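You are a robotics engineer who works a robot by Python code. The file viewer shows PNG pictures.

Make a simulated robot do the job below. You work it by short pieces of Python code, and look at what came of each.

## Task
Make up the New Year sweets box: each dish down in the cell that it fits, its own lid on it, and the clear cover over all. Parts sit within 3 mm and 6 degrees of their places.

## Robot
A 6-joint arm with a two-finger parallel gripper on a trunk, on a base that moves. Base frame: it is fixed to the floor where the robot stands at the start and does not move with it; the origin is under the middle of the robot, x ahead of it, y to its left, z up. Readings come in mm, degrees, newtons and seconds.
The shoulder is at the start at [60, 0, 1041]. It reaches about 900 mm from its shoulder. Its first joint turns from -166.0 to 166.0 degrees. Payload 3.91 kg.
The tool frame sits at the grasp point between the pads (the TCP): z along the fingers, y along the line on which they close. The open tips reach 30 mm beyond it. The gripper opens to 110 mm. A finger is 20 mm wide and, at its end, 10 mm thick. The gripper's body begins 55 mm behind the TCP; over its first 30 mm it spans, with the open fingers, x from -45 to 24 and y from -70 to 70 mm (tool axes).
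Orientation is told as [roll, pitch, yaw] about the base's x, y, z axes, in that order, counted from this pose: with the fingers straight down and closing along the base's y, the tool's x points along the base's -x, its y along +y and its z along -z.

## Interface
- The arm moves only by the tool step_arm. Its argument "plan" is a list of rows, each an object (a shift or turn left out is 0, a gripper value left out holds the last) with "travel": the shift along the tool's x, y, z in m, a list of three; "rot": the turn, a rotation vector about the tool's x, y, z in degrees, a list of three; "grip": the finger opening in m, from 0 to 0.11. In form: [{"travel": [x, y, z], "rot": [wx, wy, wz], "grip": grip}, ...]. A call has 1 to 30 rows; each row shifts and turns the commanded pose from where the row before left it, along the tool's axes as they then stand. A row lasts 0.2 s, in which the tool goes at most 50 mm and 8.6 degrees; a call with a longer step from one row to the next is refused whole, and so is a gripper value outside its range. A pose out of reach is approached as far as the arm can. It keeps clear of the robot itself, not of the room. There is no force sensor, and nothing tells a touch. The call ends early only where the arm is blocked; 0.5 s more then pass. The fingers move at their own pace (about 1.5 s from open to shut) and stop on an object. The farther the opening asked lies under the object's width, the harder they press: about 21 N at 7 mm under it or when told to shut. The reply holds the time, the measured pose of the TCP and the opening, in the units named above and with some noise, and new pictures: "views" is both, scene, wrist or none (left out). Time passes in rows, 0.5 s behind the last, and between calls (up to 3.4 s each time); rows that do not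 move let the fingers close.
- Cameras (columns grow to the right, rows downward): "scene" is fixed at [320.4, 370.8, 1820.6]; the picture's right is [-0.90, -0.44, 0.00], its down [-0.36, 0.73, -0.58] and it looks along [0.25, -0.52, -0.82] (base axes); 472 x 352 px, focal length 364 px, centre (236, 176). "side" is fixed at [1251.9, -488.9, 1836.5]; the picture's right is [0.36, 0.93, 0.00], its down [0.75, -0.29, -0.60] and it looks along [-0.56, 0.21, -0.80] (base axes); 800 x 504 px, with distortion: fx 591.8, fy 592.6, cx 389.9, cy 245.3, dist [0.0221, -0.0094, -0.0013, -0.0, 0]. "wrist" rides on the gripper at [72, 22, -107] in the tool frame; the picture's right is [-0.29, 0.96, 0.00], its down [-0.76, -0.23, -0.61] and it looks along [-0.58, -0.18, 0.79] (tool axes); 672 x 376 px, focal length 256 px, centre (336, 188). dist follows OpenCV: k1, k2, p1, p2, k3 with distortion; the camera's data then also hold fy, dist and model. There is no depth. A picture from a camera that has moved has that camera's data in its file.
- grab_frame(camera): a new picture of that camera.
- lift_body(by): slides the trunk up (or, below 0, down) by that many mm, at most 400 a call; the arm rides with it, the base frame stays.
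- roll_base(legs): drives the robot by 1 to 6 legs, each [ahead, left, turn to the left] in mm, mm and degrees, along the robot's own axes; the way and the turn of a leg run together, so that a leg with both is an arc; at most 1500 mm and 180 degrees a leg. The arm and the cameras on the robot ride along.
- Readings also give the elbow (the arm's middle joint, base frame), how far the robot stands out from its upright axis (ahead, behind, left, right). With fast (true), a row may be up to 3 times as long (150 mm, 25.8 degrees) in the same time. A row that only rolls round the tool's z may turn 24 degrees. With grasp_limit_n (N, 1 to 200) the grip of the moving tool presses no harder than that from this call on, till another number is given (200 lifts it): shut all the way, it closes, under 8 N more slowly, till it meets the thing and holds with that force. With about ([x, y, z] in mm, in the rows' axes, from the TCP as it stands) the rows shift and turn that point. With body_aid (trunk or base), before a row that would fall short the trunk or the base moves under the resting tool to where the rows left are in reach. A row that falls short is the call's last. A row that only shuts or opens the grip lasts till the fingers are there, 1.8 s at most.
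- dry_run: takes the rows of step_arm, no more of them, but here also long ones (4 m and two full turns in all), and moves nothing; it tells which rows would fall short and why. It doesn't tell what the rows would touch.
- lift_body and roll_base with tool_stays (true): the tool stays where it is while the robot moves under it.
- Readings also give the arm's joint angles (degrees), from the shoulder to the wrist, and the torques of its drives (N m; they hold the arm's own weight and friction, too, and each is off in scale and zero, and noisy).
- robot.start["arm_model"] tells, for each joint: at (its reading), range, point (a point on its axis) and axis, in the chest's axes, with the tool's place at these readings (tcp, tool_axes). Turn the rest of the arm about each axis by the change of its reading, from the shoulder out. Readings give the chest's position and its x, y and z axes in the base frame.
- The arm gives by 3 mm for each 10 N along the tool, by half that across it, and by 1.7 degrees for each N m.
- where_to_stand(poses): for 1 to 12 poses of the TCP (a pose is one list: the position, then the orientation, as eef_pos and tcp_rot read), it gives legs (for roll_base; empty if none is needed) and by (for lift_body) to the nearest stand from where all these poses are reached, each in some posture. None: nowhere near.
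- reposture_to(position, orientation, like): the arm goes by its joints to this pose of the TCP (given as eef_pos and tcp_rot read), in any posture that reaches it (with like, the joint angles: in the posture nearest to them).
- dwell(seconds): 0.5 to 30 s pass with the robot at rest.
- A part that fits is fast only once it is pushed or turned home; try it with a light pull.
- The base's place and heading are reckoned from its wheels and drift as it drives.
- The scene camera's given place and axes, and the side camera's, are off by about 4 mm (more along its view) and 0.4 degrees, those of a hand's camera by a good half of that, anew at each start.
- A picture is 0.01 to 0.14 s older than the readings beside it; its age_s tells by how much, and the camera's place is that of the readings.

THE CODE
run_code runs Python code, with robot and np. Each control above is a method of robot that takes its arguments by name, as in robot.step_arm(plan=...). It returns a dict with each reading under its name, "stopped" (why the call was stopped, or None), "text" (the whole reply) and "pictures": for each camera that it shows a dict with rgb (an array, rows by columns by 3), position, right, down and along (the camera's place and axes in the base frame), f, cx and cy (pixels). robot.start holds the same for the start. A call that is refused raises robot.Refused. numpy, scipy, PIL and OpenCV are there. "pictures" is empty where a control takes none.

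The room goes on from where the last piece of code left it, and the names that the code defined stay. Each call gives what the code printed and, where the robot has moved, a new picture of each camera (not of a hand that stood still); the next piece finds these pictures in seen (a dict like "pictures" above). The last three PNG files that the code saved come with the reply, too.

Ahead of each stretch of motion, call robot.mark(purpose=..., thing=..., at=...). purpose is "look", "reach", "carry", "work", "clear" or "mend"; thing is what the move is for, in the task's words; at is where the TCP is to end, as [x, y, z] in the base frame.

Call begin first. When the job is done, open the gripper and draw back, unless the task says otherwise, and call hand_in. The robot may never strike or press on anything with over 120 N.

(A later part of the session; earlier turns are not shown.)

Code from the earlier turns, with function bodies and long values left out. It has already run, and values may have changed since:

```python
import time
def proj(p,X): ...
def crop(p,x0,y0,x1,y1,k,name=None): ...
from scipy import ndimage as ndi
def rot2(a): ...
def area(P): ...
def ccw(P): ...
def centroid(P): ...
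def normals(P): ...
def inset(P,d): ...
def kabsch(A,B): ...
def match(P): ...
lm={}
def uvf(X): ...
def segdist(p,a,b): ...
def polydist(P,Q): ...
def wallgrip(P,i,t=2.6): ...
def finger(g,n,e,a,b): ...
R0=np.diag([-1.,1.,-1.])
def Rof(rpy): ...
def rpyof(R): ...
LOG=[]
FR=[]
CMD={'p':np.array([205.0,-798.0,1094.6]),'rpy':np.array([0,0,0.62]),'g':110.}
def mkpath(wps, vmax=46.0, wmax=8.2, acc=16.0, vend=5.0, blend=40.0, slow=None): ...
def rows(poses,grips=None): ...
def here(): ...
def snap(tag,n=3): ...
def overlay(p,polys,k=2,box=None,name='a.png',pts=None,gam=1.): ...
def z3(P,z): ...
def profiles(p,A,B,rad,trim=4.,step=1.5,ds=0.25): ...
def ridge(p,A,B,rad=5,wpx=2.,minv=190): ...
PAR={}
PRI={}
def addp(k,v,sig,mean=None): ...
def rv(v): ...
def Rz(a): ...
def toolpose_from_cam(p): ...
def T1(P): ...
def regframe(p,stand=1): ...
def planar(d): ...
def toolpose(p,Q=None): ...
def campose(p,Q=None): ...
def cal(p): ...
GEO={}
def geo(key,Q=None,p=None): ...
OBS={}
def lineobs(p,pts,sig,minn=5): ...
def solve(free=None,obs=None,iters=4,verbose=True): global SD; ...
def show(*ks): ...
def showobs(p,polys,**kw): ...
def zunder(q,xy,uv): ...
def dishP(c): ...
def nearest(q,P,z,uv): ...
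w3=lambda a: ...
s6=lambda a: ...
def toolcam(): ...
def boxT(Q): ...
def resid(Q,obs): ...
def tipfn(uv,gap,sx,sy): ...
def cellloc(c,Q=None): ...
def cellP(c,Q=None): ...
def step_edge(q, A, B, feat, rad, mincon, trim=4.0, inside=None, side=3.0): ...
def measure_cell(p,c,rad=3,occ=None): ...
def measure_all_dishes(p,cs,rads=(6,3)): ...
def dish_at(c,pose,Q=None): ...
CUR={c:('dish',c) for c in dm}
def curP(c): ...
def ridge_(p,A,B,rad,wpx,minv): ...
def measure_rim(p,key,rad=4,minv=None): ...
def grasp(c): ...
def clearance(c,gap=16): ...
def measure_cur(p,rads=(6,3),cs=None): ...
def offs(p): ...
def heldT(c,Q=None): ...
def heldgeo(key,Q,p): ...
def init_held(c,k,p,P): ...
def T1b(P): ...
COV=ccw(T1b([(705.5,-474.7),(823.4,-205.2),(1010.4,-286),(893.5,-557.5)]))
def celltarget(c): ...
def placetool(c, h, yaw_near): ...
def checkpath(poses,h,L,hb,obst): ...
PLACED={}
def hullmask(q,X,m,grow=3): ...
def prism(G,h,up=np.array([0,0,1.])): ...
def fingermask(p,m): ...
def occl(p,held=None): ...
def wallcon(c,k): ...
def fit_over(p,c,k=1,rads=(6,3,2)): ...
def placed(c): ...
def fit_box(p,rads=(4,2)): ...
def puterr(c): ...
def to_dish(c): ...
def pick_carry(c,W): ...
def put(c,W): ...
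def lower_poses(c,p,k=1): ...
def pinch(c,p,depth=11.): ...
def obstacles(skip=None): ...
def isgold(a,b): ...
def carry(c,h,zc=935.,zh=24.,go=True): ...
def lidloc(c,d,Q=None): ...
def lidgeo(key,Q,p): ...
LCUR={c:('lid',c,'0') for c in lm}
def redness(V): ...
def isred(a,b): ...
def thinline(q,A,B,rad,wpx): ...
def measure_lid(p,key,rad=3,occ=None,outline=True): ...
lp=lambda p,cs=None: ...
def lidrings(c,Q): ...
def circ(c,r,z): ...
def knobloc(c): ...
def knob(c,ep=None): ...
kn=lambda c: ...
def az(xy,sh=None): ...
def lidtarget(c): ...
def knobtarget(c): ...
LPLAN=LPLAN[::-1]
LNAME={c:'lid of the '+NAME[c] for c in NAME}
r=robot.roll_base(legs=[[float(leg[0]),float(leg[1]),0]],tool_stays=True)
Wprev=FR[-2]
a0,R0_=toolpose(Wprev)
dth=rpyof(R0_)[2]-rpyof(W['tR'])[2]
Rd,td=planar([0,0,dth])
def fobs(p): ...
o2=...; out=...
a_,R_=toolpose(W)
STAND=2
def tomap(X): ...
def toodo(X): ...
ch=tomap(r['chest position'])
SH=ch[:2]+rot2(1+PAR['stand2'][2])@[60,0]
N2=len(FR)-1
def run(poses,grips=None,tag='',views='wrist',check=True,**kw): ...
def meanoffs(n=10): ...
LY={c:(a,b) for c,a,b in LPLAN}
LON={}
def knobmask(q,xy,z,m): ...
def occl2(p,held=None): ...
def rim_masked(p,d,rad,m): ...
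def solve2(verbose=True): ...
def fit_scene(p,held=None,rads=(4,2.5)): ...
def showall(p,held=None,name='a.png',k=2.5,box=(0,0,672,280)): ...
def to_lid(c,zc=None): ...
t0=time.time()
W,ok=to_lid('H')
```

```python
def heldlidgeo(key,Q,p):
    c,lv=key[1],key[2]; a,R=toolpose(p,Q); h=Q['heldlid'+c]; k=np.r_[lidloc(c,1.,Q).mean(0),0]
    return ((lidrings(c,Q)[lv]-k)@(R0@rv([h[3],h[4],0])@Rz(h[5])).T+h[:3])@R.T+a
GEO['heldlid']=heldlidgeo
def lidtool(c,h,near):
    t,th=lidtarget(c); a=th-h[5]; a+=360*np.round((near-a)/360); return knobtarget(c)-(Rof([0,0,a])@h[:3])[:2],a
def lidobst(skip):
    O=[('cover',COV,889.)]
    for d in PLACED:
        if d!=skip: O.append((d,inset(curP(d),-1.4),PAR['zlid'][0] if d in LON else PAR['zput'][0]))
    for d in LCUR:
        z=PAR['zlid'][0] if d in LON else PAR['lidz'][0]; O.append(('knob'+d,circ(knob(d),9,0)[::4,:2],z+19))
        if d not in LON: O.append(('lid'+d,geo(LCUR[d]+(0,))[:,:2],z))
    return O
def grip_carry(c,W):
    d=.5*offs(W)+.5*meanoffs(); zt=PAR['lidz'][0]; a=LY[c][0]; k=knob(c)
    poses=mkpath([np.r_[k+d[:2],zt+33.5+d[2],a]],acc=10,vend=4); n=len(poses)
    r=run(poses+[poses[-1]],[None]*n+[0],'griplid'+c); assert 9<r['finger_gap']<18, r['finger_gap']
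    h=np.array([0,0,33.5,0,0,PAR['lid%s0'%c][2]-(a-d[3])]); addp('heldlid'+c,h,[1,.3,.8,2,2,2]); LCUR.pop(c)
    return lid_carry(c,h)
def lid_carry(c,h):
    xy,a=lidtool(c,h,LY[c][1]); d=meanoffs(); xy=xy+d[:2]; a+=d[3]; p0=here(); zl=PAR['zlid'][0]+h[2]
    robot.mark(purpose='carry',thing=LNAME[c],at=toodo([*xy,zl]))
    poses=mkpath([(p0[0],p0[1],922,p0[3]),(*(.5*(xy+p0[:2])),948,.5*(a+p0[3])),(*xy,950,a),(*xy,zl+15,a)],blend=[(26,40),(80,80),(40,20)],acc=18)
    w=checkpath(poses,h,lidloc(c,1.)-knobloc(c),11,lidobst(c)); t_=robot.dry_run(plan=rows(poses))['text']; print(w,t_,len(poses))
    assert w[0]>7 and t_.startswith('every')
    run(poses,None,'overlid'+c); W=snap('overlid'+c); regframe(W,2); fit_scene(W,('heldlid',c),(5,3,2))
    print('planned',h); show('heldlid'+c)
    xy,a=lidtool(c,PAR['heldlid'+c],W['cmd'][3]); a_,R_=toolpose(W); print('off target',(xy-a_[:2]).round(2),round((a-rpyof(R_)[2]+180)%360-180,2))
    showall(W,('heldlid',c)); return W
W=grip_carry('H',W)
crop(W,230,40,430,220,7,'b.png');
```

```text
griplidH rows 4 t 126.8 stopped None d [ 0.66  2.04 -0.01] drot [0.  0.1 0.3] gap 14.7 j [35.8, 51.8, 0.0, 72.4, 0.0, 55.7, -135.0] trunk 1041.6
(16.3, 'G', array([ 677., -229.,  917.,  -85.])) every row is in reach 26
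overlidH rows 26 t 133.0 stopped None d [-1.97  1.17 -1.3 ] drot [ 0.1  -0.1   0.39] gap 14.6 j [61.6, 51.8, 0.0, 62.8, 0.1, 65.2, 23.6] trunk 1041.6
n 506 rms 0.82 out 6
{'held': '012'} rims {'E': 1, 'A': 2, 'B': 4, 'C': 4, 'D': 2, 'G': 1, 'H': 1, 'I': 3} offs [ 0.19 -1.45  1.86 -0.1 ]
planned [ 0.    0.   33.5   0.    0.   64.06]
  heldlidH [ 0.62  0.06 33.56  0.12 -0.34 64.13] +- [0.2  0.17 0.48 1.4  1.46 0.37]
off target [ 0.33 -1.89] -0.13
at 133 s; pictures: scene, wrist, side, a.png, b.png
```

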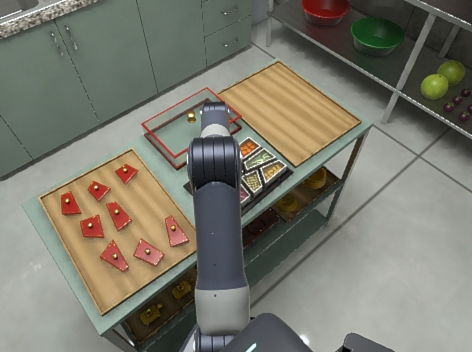

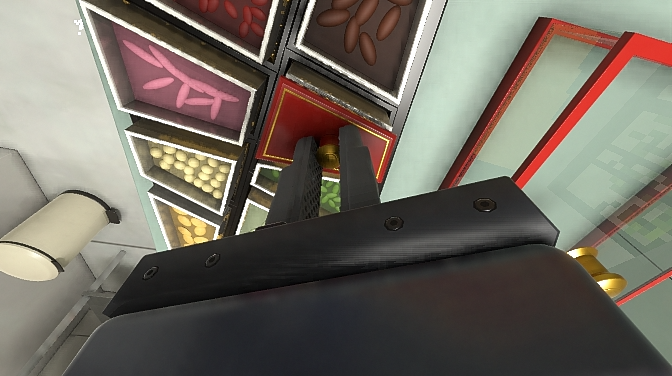

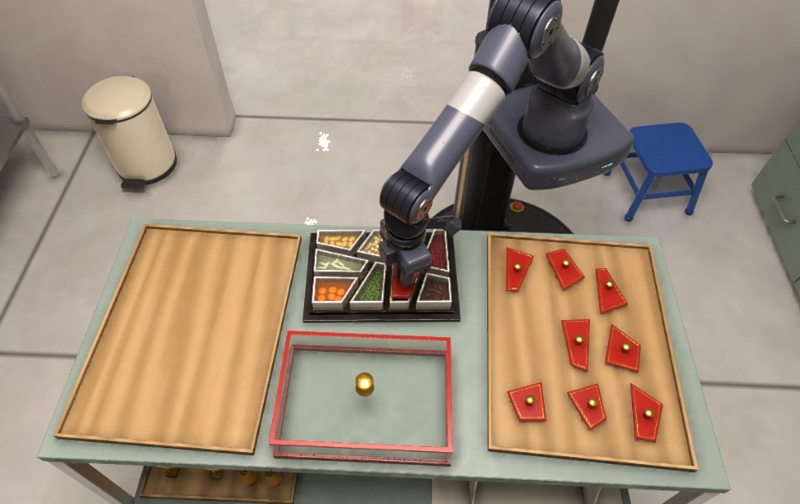

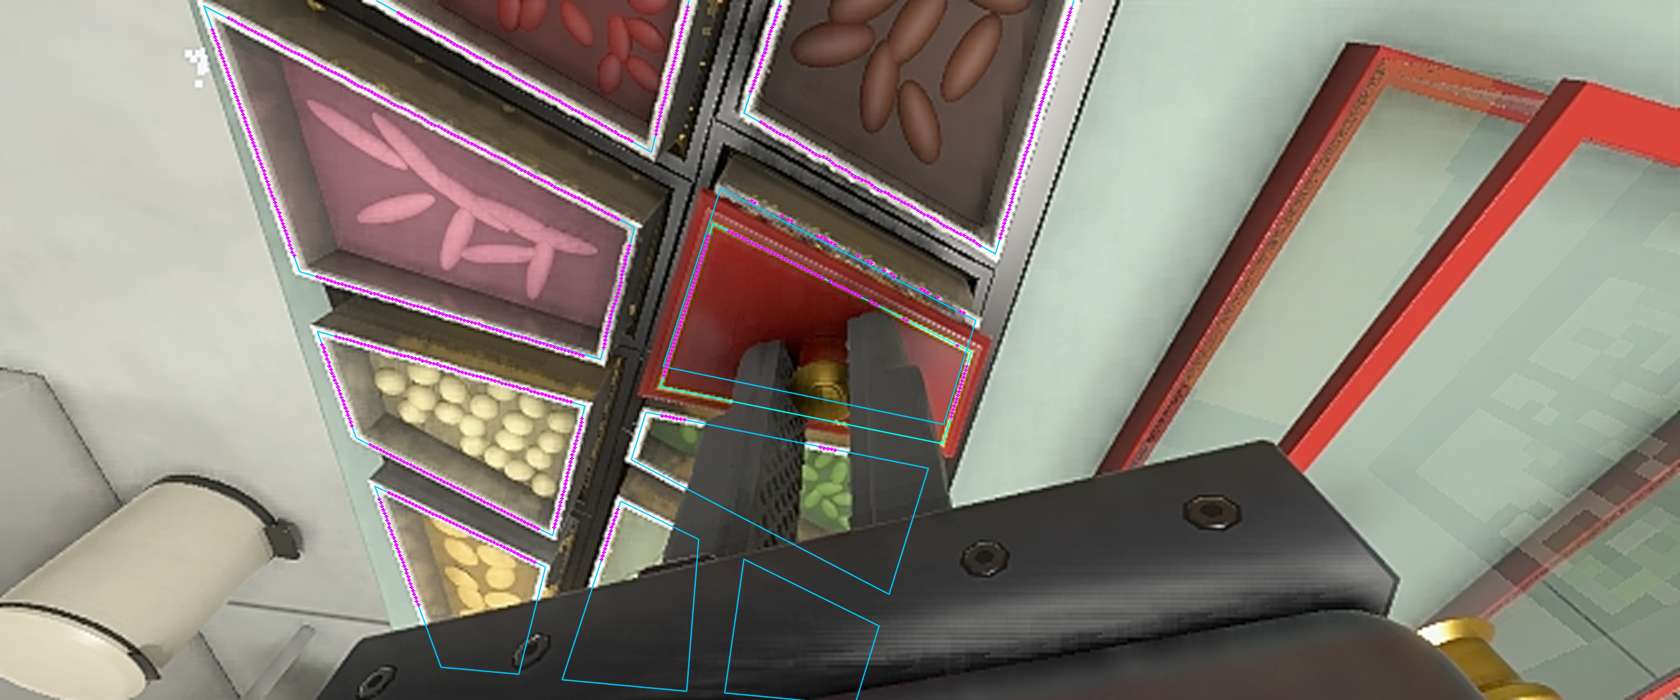

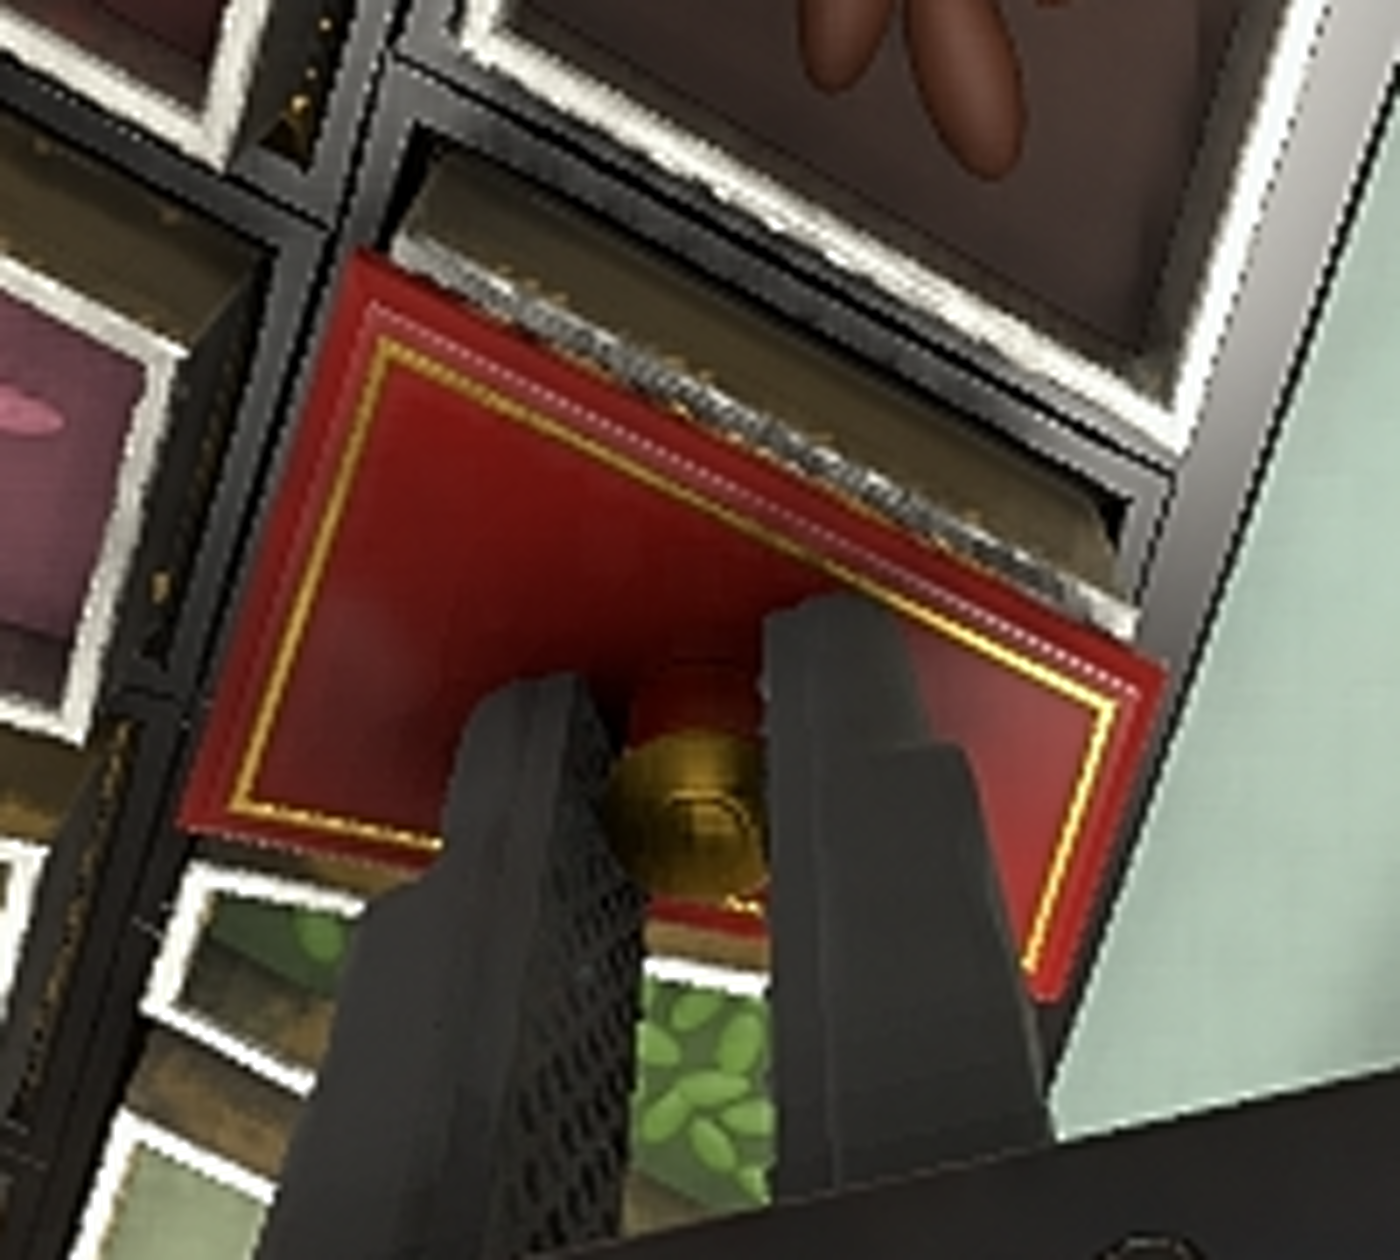

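```python
ZL=868.0
def lid_put(c,W,wgt=.6):
    h=PAR['heldlid'+c]; xy,a=lidtool(c,h,W['cmd'][3]); d=wgt*offs(W)+(1-wgt)*meanoffs(); tgt=np.r_[xy,ZL+h[2],a]+d; p0=here()
    print('correction',(tgt-p0[:4]).round(2)); mid=tgt.copy(); mid[2]=p0[2]-5
    poses=mkpath([mid,tgt],blend=2.5,acc=5,vend=2,slow=[(-9,4)]); n=len(poses)
    run(poses+[poses[-1]],[None]*n+[30],'putlid'+c)
    W=snap('putlid'+c,2); regframe(W,2); t,th=lidtarget(c); addp('lid%son'%c,[*t,th],[2,2,2]); LCUR[c]=('lid',c,'on'); LON[c]=1
    fit_scene(W); e=PAR['lid%son'%c]-[*t,th]
    # free fit of height and tilt
    a_,R_=toolpose(W); keep=PAR['heldlid'+c].copy(),PRI['heldlid'+c]
    addp('heldlid'+c,[*(R_.T@(np.r_[knob(c),PAR['zlid'][0]]-a_)),0,0,PAR['lid%son'%c][2]-rpyof(R_)[2]],[3,3,4,3,3,3])
    sub={(f,('heldlid',c,2),i):o for (f,key,i),o in fobs(W).items() if key==LCUR[c]+(2,)}
    solve(['heldlid'+c],sub,verbose=False); zs=geo(('heldlid',c,2),None,W)[:,2]; PAR['heldlid'+c],PRI['heldlid'+c]=keep
    print('lid',c,'err',e.round(2),'top z',zs,'zlid',PAR['zlid'],'edges',len(sub))
    showall(W,name='b.png',k=4,box=(150,10,520,240))
    return np.hypot(*e[:2])<1.6 and abs(e[2])<2 and abs(zs.mean()-PAR['zlid'][0])<2 and len(sub)>=2
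print(lid_put('H',W,.7))
```

```text
correction [  0.26  -1.64 -13.94  -0.12]
putlidH rows 5 t 134.3 stopped None d [ 0.6   2.24 -0.96] drot [0.   0.1  0.01] gap 29.7 j [61.6, 53.3, 0.0, 62.9, 0.1, 63.8, 24.1] trunk 1041.6
n 544 rms 0.8 out 6
{'H': '123'} rims {'A': 2, 'B': 4, 'C': 4, 'D': 2, 'G': 1, 'I': 3} offs [-0.25 -1.94  2.05  0.22]
lid H err [0.59 0.64 0.2 ] top z [868.79 868.84 868.55 868.42] zlid [868.44] edges 3
True
at 134 s; pictures: scene, wrist, side, b.png
```

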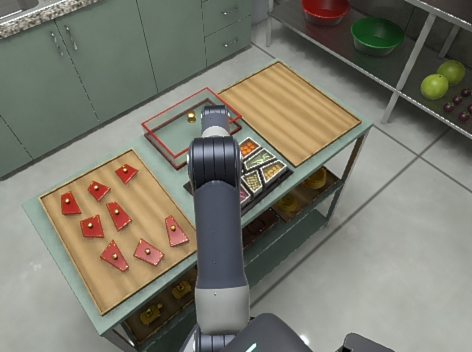

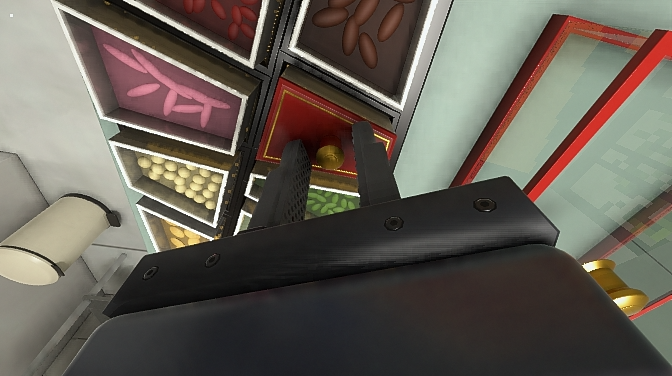

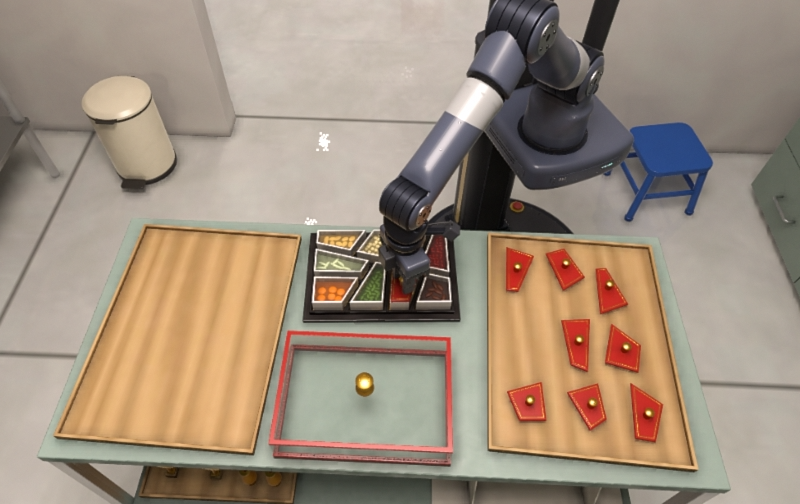

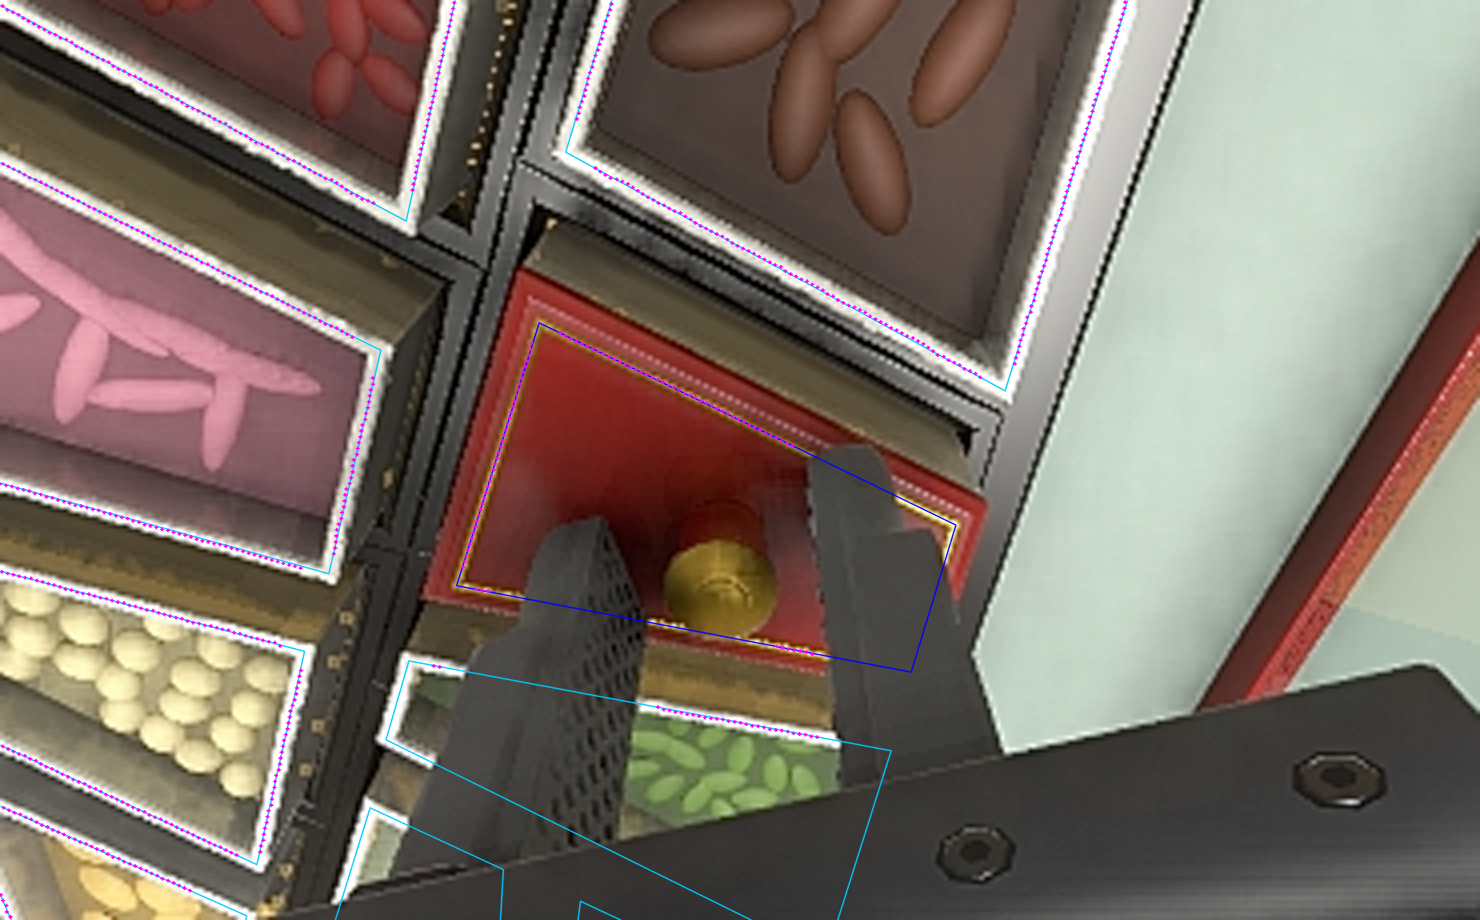

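```python
AT=[None]
def meanoffs(n=0,at=None):
    at=CMD['p'][:2] if at is None else np.array(at)[:2]; P=FR[N2+1:]
    w=np.array([np.exp(-np.sum((p['cmd'][:2]-at)**2)/2/160**2)+.02 for p in P]); return w@np.array([offs(p) for p in P])/w.sum()
def to_lid(c,zc=None):
    d=meanoffs(at=knob(c)); g=knob(c)+d[:2]; a=LY[c][0]; zt=PAR['lidz'][0]+d[2]; p0=here()
    robot.mark(purpose='reach',thing=LNAME[c],at=toodo([*knob(c),zt+33.5]))
    wps=[(p0[0],p0[1],946,p0[3]),(*g,924,a),(*g,zt+58,a)]; bl=[(20,50),(50,22)]
    poses=mkpath(wps,blend=bl); t_=robot.dry_run(plan=rows(poses))['text']; print(t_); assert t_.startswith('every')
    run(poses,None,'hoverlid'+c)
    W=snap('hoverlid'+c,2); regframe(W,2); fit_scene(W)
    sub={k:o for k,o in fobs(W).items() if k[1][:2]==('lid',c)}; e=resid(PAR,sub)
    a_,R_=toolpose(W); print('res',e.round(1),'knob foot in tool',(np.r_[knob(c),PAR['lidz'][0]]-a_)@R_)
    showall(W,k=2); return W,len(sub)>=2 and np.abs(e).max()<3
def lid_carry(c,h):
    xy,a=lidtool(c,h,LY[c][1]); d=meanoffs(at=xy); xy=xy+d[:2]; a+=d[3]; p0=here(); zl=PAR['zlid'][0]+h[2]+d[2]
    robot.mark(purpose='carry',thing=LNAME[c],at=toodo([*xy,zl]))
    poses=mkpath([(p0[0],p0[1],922,p0[3]),(*(.5*(xy+p0[:2])),948,.5*(a+p0[3])),(*xy,951,a),(*xy,zl+14,a)],blend=[(26,40),(80,80),(40,20)],acc=18)
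    w=checkpath(poses,h,lidloc(c,1.)-knobloc(c),13,lidobst(c)); t_=robot.dry_run(plan=rows(poses))['text']; print(w,t_,len(poses))
    assert w[0]>7 and t_.startswith('every')
    run(poses,None,'overlid'+c); W=snap('overlid'+c); regframe(W,2); fit_scene(W,('heldlid',c),(5,3,2))
    print('planned',h); show('heldlid'+c)
    xy,a=lidtool(c,PAR['heldlid'+c],W['cmd'][3]); a_,R_=toolpose(W); print('off target',(xy-a_[:2]).round(2),round((a-rpyof(R_)[2]+180)%360-180,2))
    showall(W,('heldlid',c),name='c.png'); return W
W,ok=to_lid('G'); print(ok)
```

```text
every row is in reach
hoverlidG rows 13 t 137.8 stopped None d [-1.02  0.19 -0.67] drot [0.  0.1 0.3] gap 29.7 j [15.5, 37.1, 0.0, 95.6, 0.2, 47.3, 95.1] trunk 1041.6
n 568 rms 0.79 out 6
{'C': '2', 'G': '1', 'E': '12', 'F': '0123', 'I': '03', 'B': '03'} rims {} offs [ 0.31 -1.09  1.   -0.15]
res [ 0.2 -0.3] knob foot in tool [-0.56  0.66 57.11]
False
at 138 s; pictures: scene, wrist, side, a.png
```

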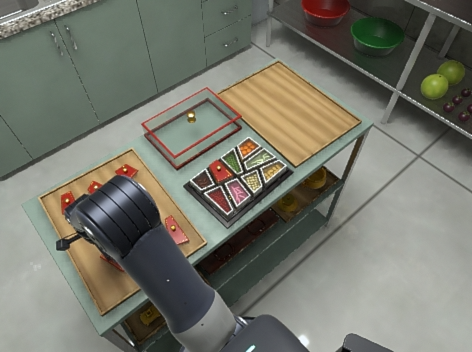

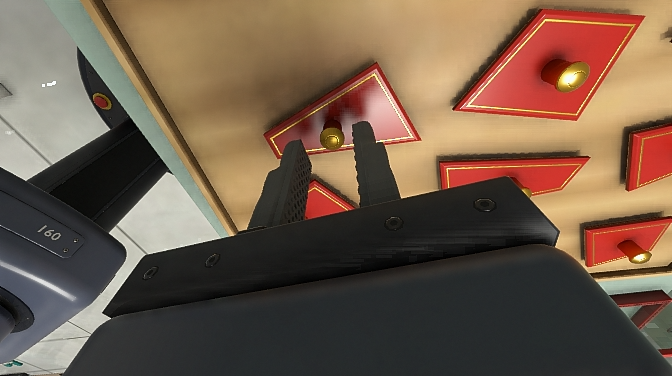

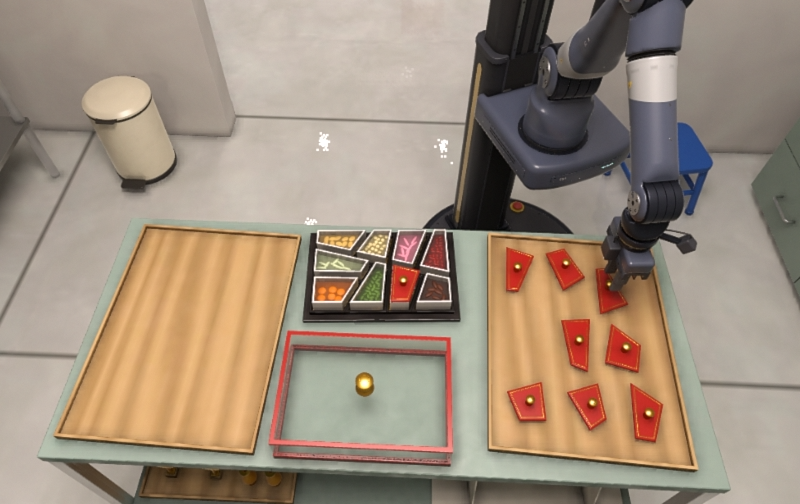

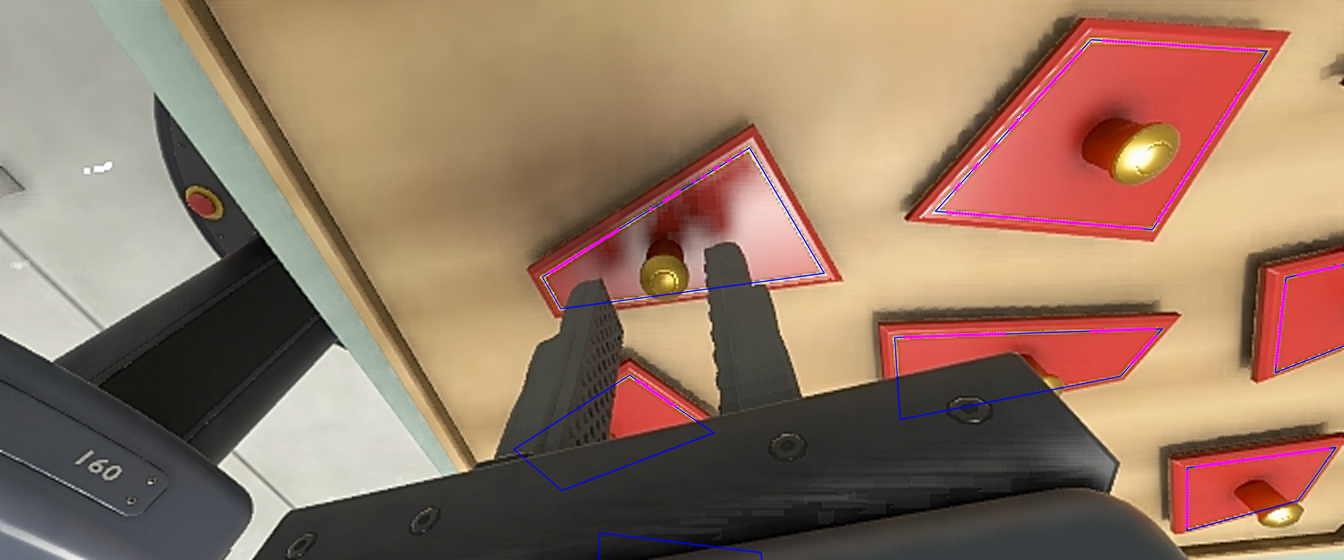

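```python
def thinline(q,A,B,rad,wpx):
    pr=profiles(q,A,B,rad+wpx+3,trim=3)
    if pr is None: return np.zeros((0,2))
    c,n,o,V,good=pr; out=[]; w=int((wpx/2+2.2)*4)
    for i in range(len(c)):
        f=V[i,:,1]; sm=ndi.gaussian_filter1d(f,max(2,wpx)); sc_=sm-np.maximum(np.roll(sm,w),np.roll(sm,-w)); m=(np.abs(o)<=rad)&good[i]
        gb=ndi.gaussian_filter1d(V[i,:,1]-V[i,:,2],3); sc_=np.where(gb>14,sc_,-1)
        if not m.any(): continue
        j=np.argmax(np.where(m,sc_,-1e9))
        if j-w<0 or j+w>=len(o) or not good[i,j-w:j+w+1].all() or sc_[j]<10: continue
        if not all(a[1]<.55*a[0] or (a[1]-a[2]<22 and a[0]-a[1]>25) for a in (V[i,j-w],V[i,j+w])): continue
        s_=f[j-w:j+w+1]; lo=max(s_[0],s_[-1]); ww=np.maximum(s_-(lo+.3*(s_.max()-lo)),0)
        if ww.sum()<=0: continue
        out.append(c[i]+n*(ww@o[j-w:j+w+1])/ww.sum())
    return np.array(out).reshape(-1,2)
fit_scene(W); a_,R_=toolpose(W); kk=(np.r_[knob('G'),PAR['lidz'][0]]-a_)@R_; print(kk); assert np.hypot(*kk[:2])<3
W=grip_carry('G',W)
```

```text
n 572 rms 0.78 out 6
{'C': '2', 'G': '013', 'E': '12', 'F': '0123', 'I': '03', 'B': '03'} rims {} offs [ 0.25 -1.12  1.   -0.13]
[-0.64  0.53 57.1 ]
griplidG rows 4 t 139.4 stopped None d [ 0.63  1.15 -0.  ] drot [0.2 0.  0.2] gap 14.6 j [15.3, 40.1, 0.0, 95.9, -0.2, 43.9, 95.6] trunk 1041.6
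(14.9, 'F', array([ 650., -281.,  918., -130.])) every row is in reach 14
overlidG rows 14 t 143.2 stopped None d [-2.04  2.54  0.12] drot [0.1  0.1  0.25] gap 14.6 j [66.4, 56.7, 0.0, 53.1, 0.0, 70.2, 64.0] trunk 1041.1
n 616 rms 0.76 out 6
{'H': '0123', 'held': '0123'} rims {'F': 1, 'B': 4, 'C': 4, 'D': 4, 'G': 1} offs [ 1.75 -1.72  0.86 -0.09]
planned [  0.     0.    33.5    0.     0.   109.09]
  heldlidG [ -0.72  -0.06  33.36  -0.04   0.23 109.02] +- [0.23 0.12 0.45 0.67 0.97 0.29]
off target [2.32 0.36] -0.06
at 143 s; pictures: scene, wrist, side, c.png
```

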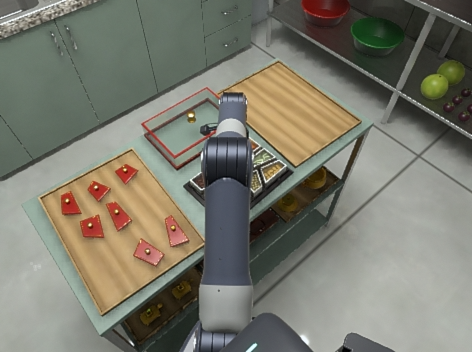

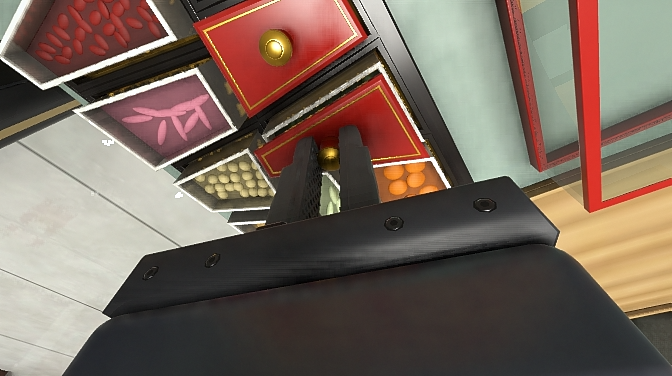

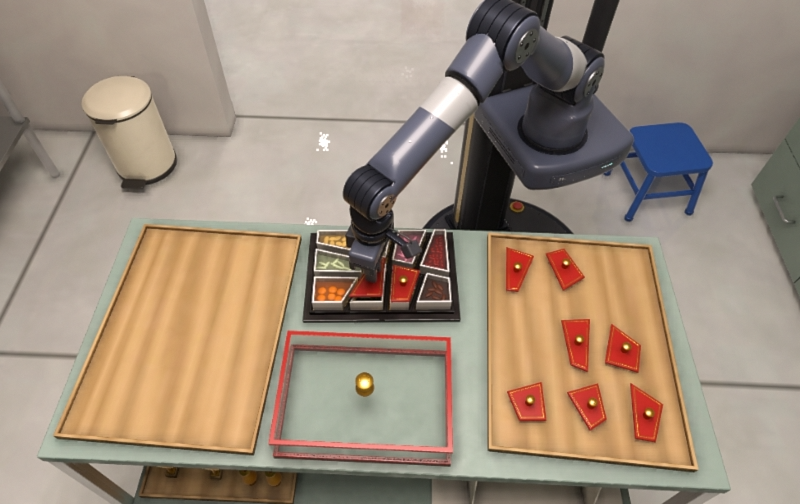

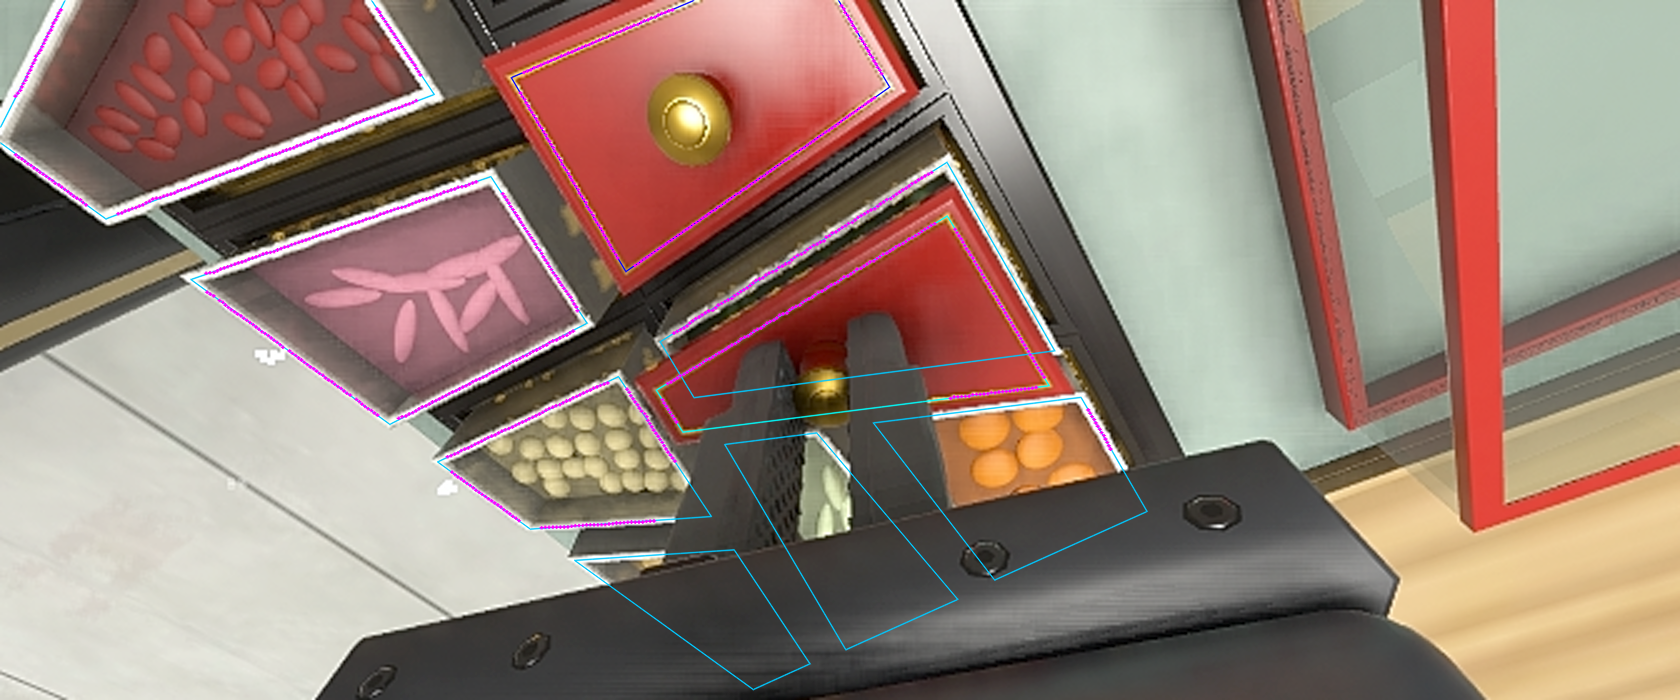

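```python
ok=lid_put('G',W,.35); print(ok)
if ok: W,ok=to_lid('E'); print(ok)
```

```text
correction [  1.52   0.43 -15.07   0.  ]
putlidG rows 5 t 144.5 stopped None d [-0.53  0.43  1.69] drot [0.   0.1  0.35] gap 29.6 j [66.2, 58.1, 0.0, 53.0, 0.1, 69.0, 64.3] trunk 1041.1
n 654 rms 0.74 out 6
{'H': '0123', 'G': '013'} rims {'F': 1, 'E': 1, 'B': 4, 'C': 4, 'D': 2} offs [ 0.24 -0.97 -0.12 -0.1 ]
lid G err [ 0.44  0.09 -0.07] top z [867.86 867.35 866.98 867.09] zlid [868.07] edges 3
True
every row is in reach
hoverlidE rows 13 t 148.3 stopped None d [-1.14  1.19 -0.24] drot [0.1 0.  0.1] gap 29.6 j [25.6, 51.2, 0.0, 68.4, -0.1, 60.2, 105.3] trunk 1040.4
n 686 rms 0.73 out 6
{'C': '123', 'E': '0123', 'F': '123', 'I': '023', 'B': '013'} rims {} offs [ 0.18 -0.94  1.16 -0.01]
res [ 0.2 -0.4  0.3  0.2  0.6  0.1  0.1 -0.4] knob foot in tool [ 0.13  0.01 57.33]
True
at 148 s; pictures: scene, wrist, side, b.png, a.png
```

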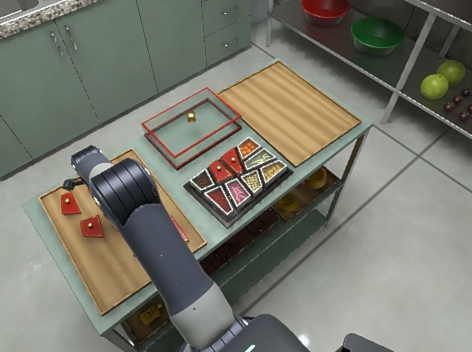

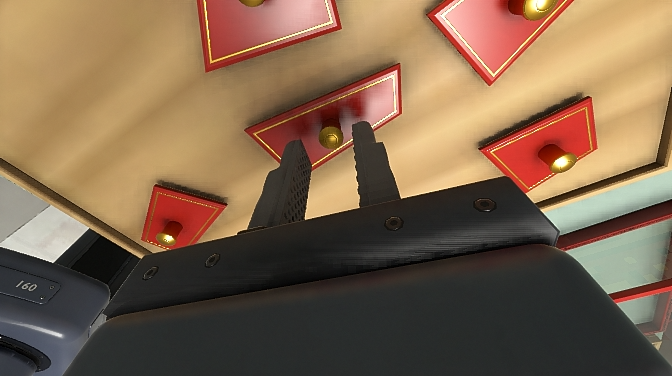

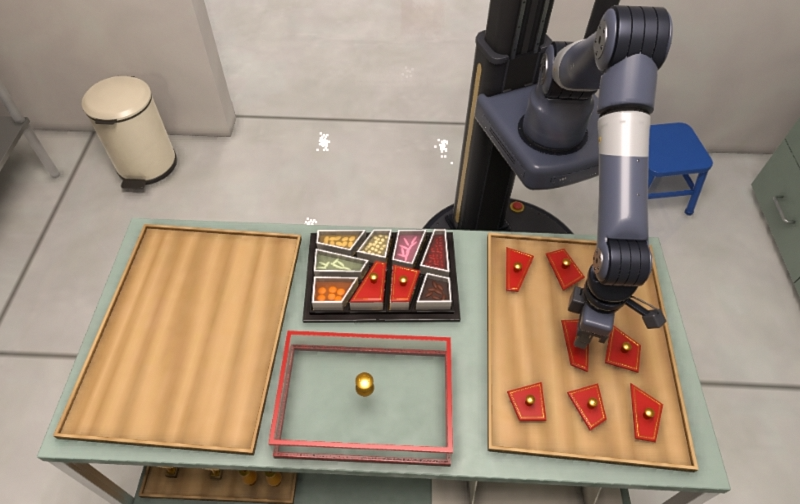

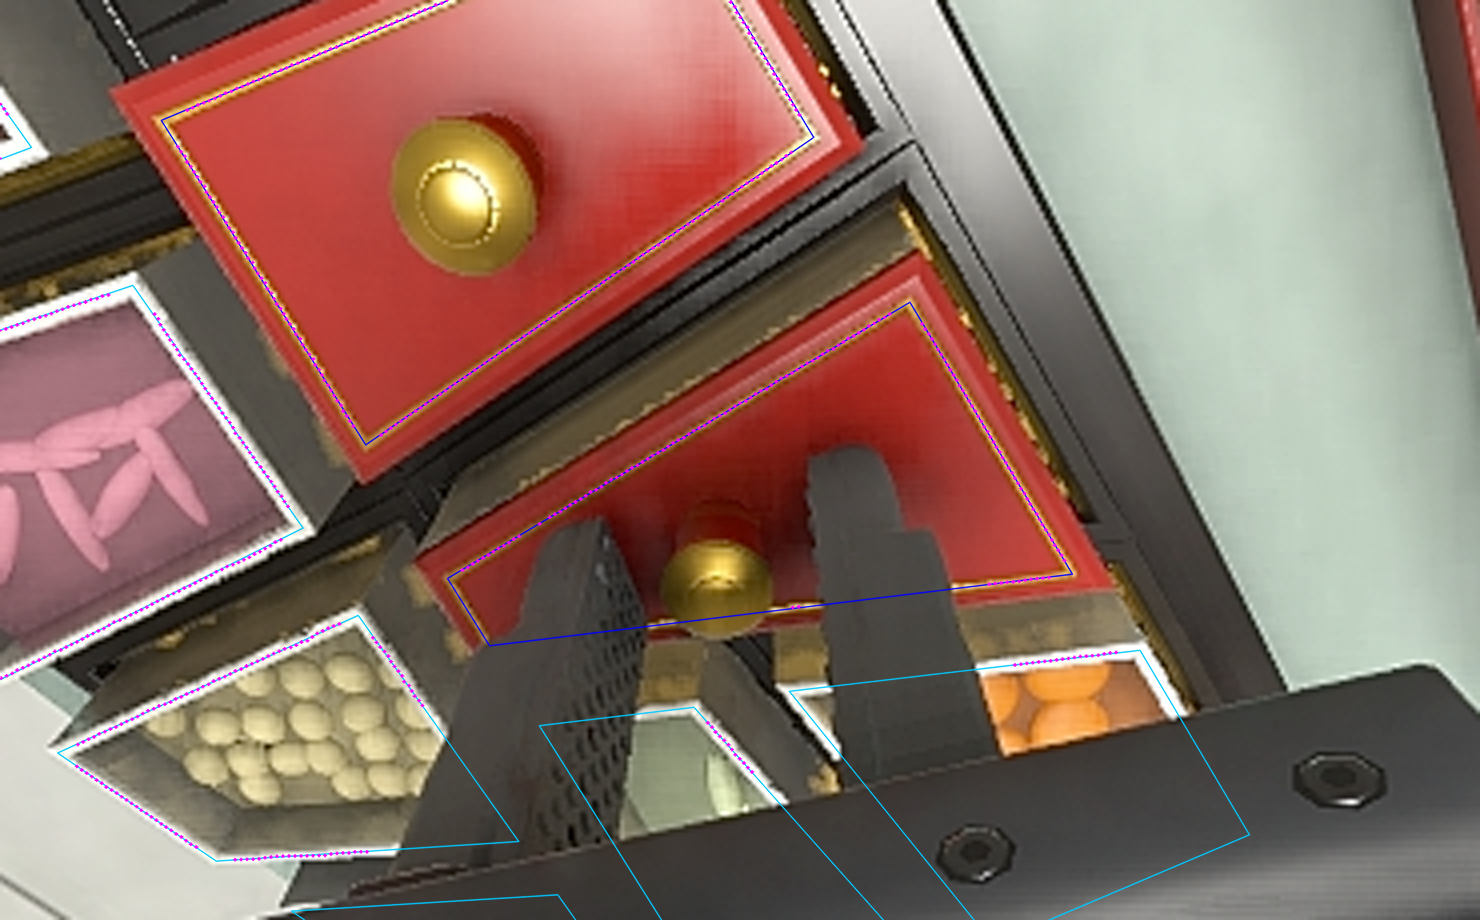

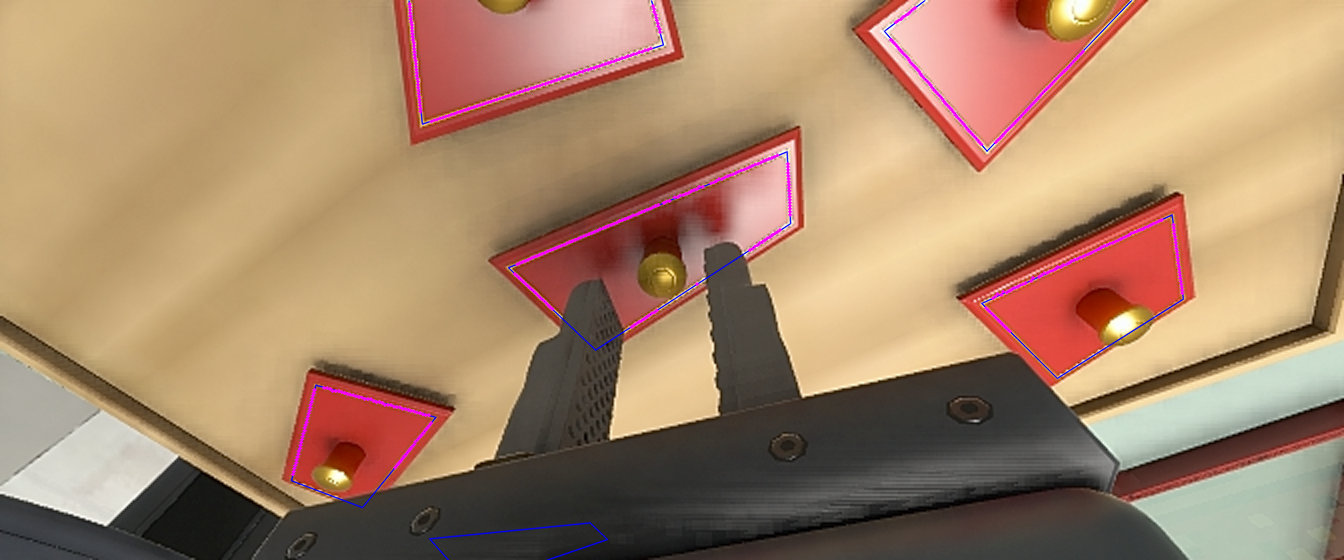

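```python
ZL=867.7
W=grip_carry('E',W)
```

```text
griplidE rows 4 t 149.9 stopped None d [-0.46  1.09 -0.9 ] drot [0.  0.  0.1] gap 14.8 j [25.5, 53.6, 0.0, 68.7, -0.1, 57.7, 105.4] trunk 1040.4
(14.2, 'F', array([ 584., -329.,  917.,  -42.])) every row is in reach 15
overlidE rows 15 t 154.0 stopped None d [ 1.52  2.27 -0.73] drot [ 0.   -0.2   0.08] gap 14.8 j [73.7, 60.3, 0.0, 46.3, 0.1, 73.2, -31.0] trunk 1041.1
n 732 rms 0.71 out 6
{'H': '0123', 'G': '0123', 'held': '0123'} rims {'F': 2, 'E': 1, 'A': 4, 'B': 2, 'I': 2} offs [-1.21 -1.83  0.81  0.23]
planned [ 0.    0.   33.5   0.    0.   21.11]
  heldlidE [-0.52  0.08 33.04  0.06 -0.   21.28] +- [0.26 0.15 0.48 0.76 0.94 0.37]
off target [-2.16 -0.08] 0.09
at 154 s; pictures: scene, wrist, side, c.png
```

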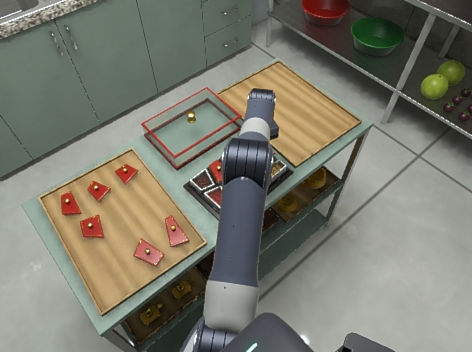

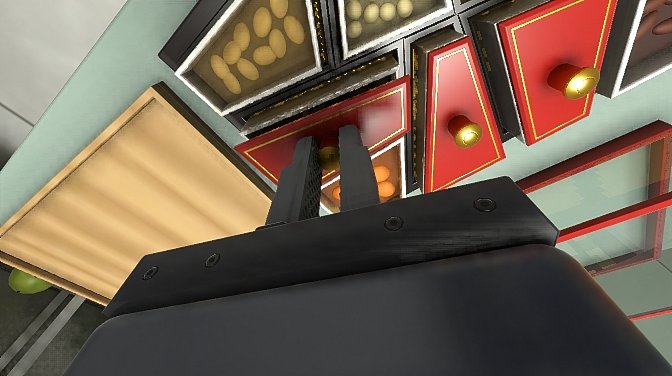

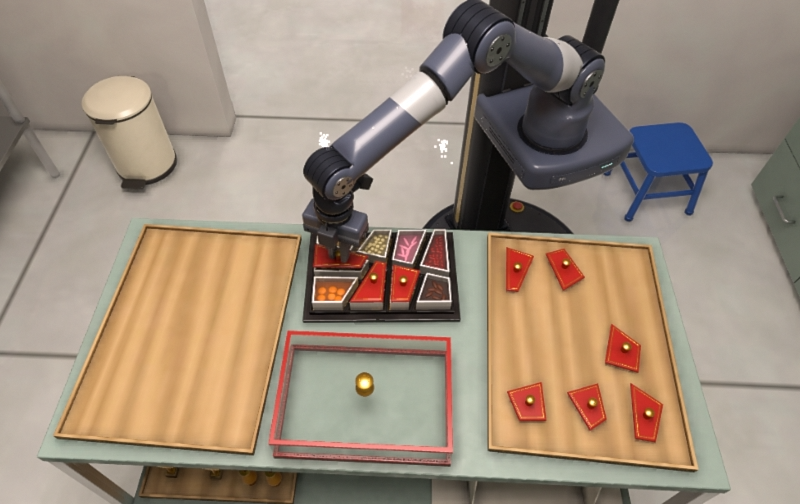

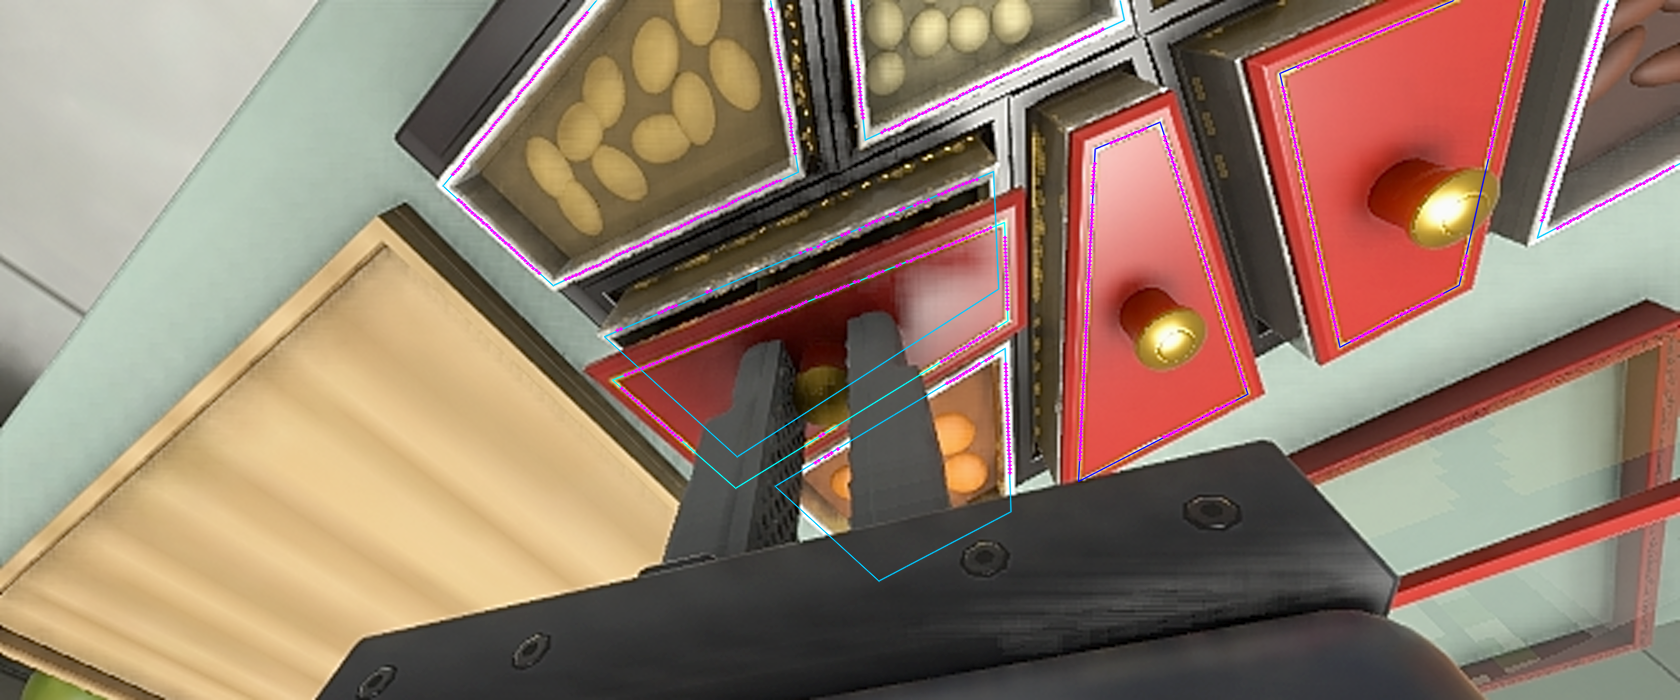

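```python
ok=lid_put('E',W,.3); print(ok)
if ok: W,ok=to_lid('B'); print(ok)
```

```text
correction [ -1.26   0.12 -14.97  -0.05]
putlidE rows 5 t 155.3 stopped None d [ 0.67  2.57 -1.36] drot [ 0.   -0.2   0.13] gap 29.7 j [73.9, 61.4, 0.0, 47.1, 0.1, 71.3, -31.2] trunk 1041.1
n 774 rms 0.69 out 6
{'H': '0123', 'G': '123', 'E': '0123'} rims {'F': 2, 'A': 4, 'B': 2, 'I': 2} offs [-0.24 -1.78  1.77  0.17]
lid E err [ 0.06  0.08 -0.13] top z [868.09 868.09 868.06 868.03] zlid [868.16] edges 4
True
every row is in reach
hoverlidB rows 15 t 158.8 stopped None d [0.03 1.81 0.63] drot [0.  0.1 0.3] gap 29.7 j [24.8, 71.8, 0.0, 27.1, 0.1, 81.0, 55.9] trunk 1041.4
n 812 rms 0.69 out 6
{'B': '013', 'A': '23', 'H': '13'} rims {'A': 2, 'B': 3, 'C': 2, 'D': 2, 'I': 3} offs [-0.59 -2.51  1.09 -0.09]
res [ 0.5  0.5  0.1  0.3 -0.1  0.2] knob foot in tool [-1.6  -0.93 57.62]
True
at 159 s; pictures: scene, wrist, side, b.png, a.png
```

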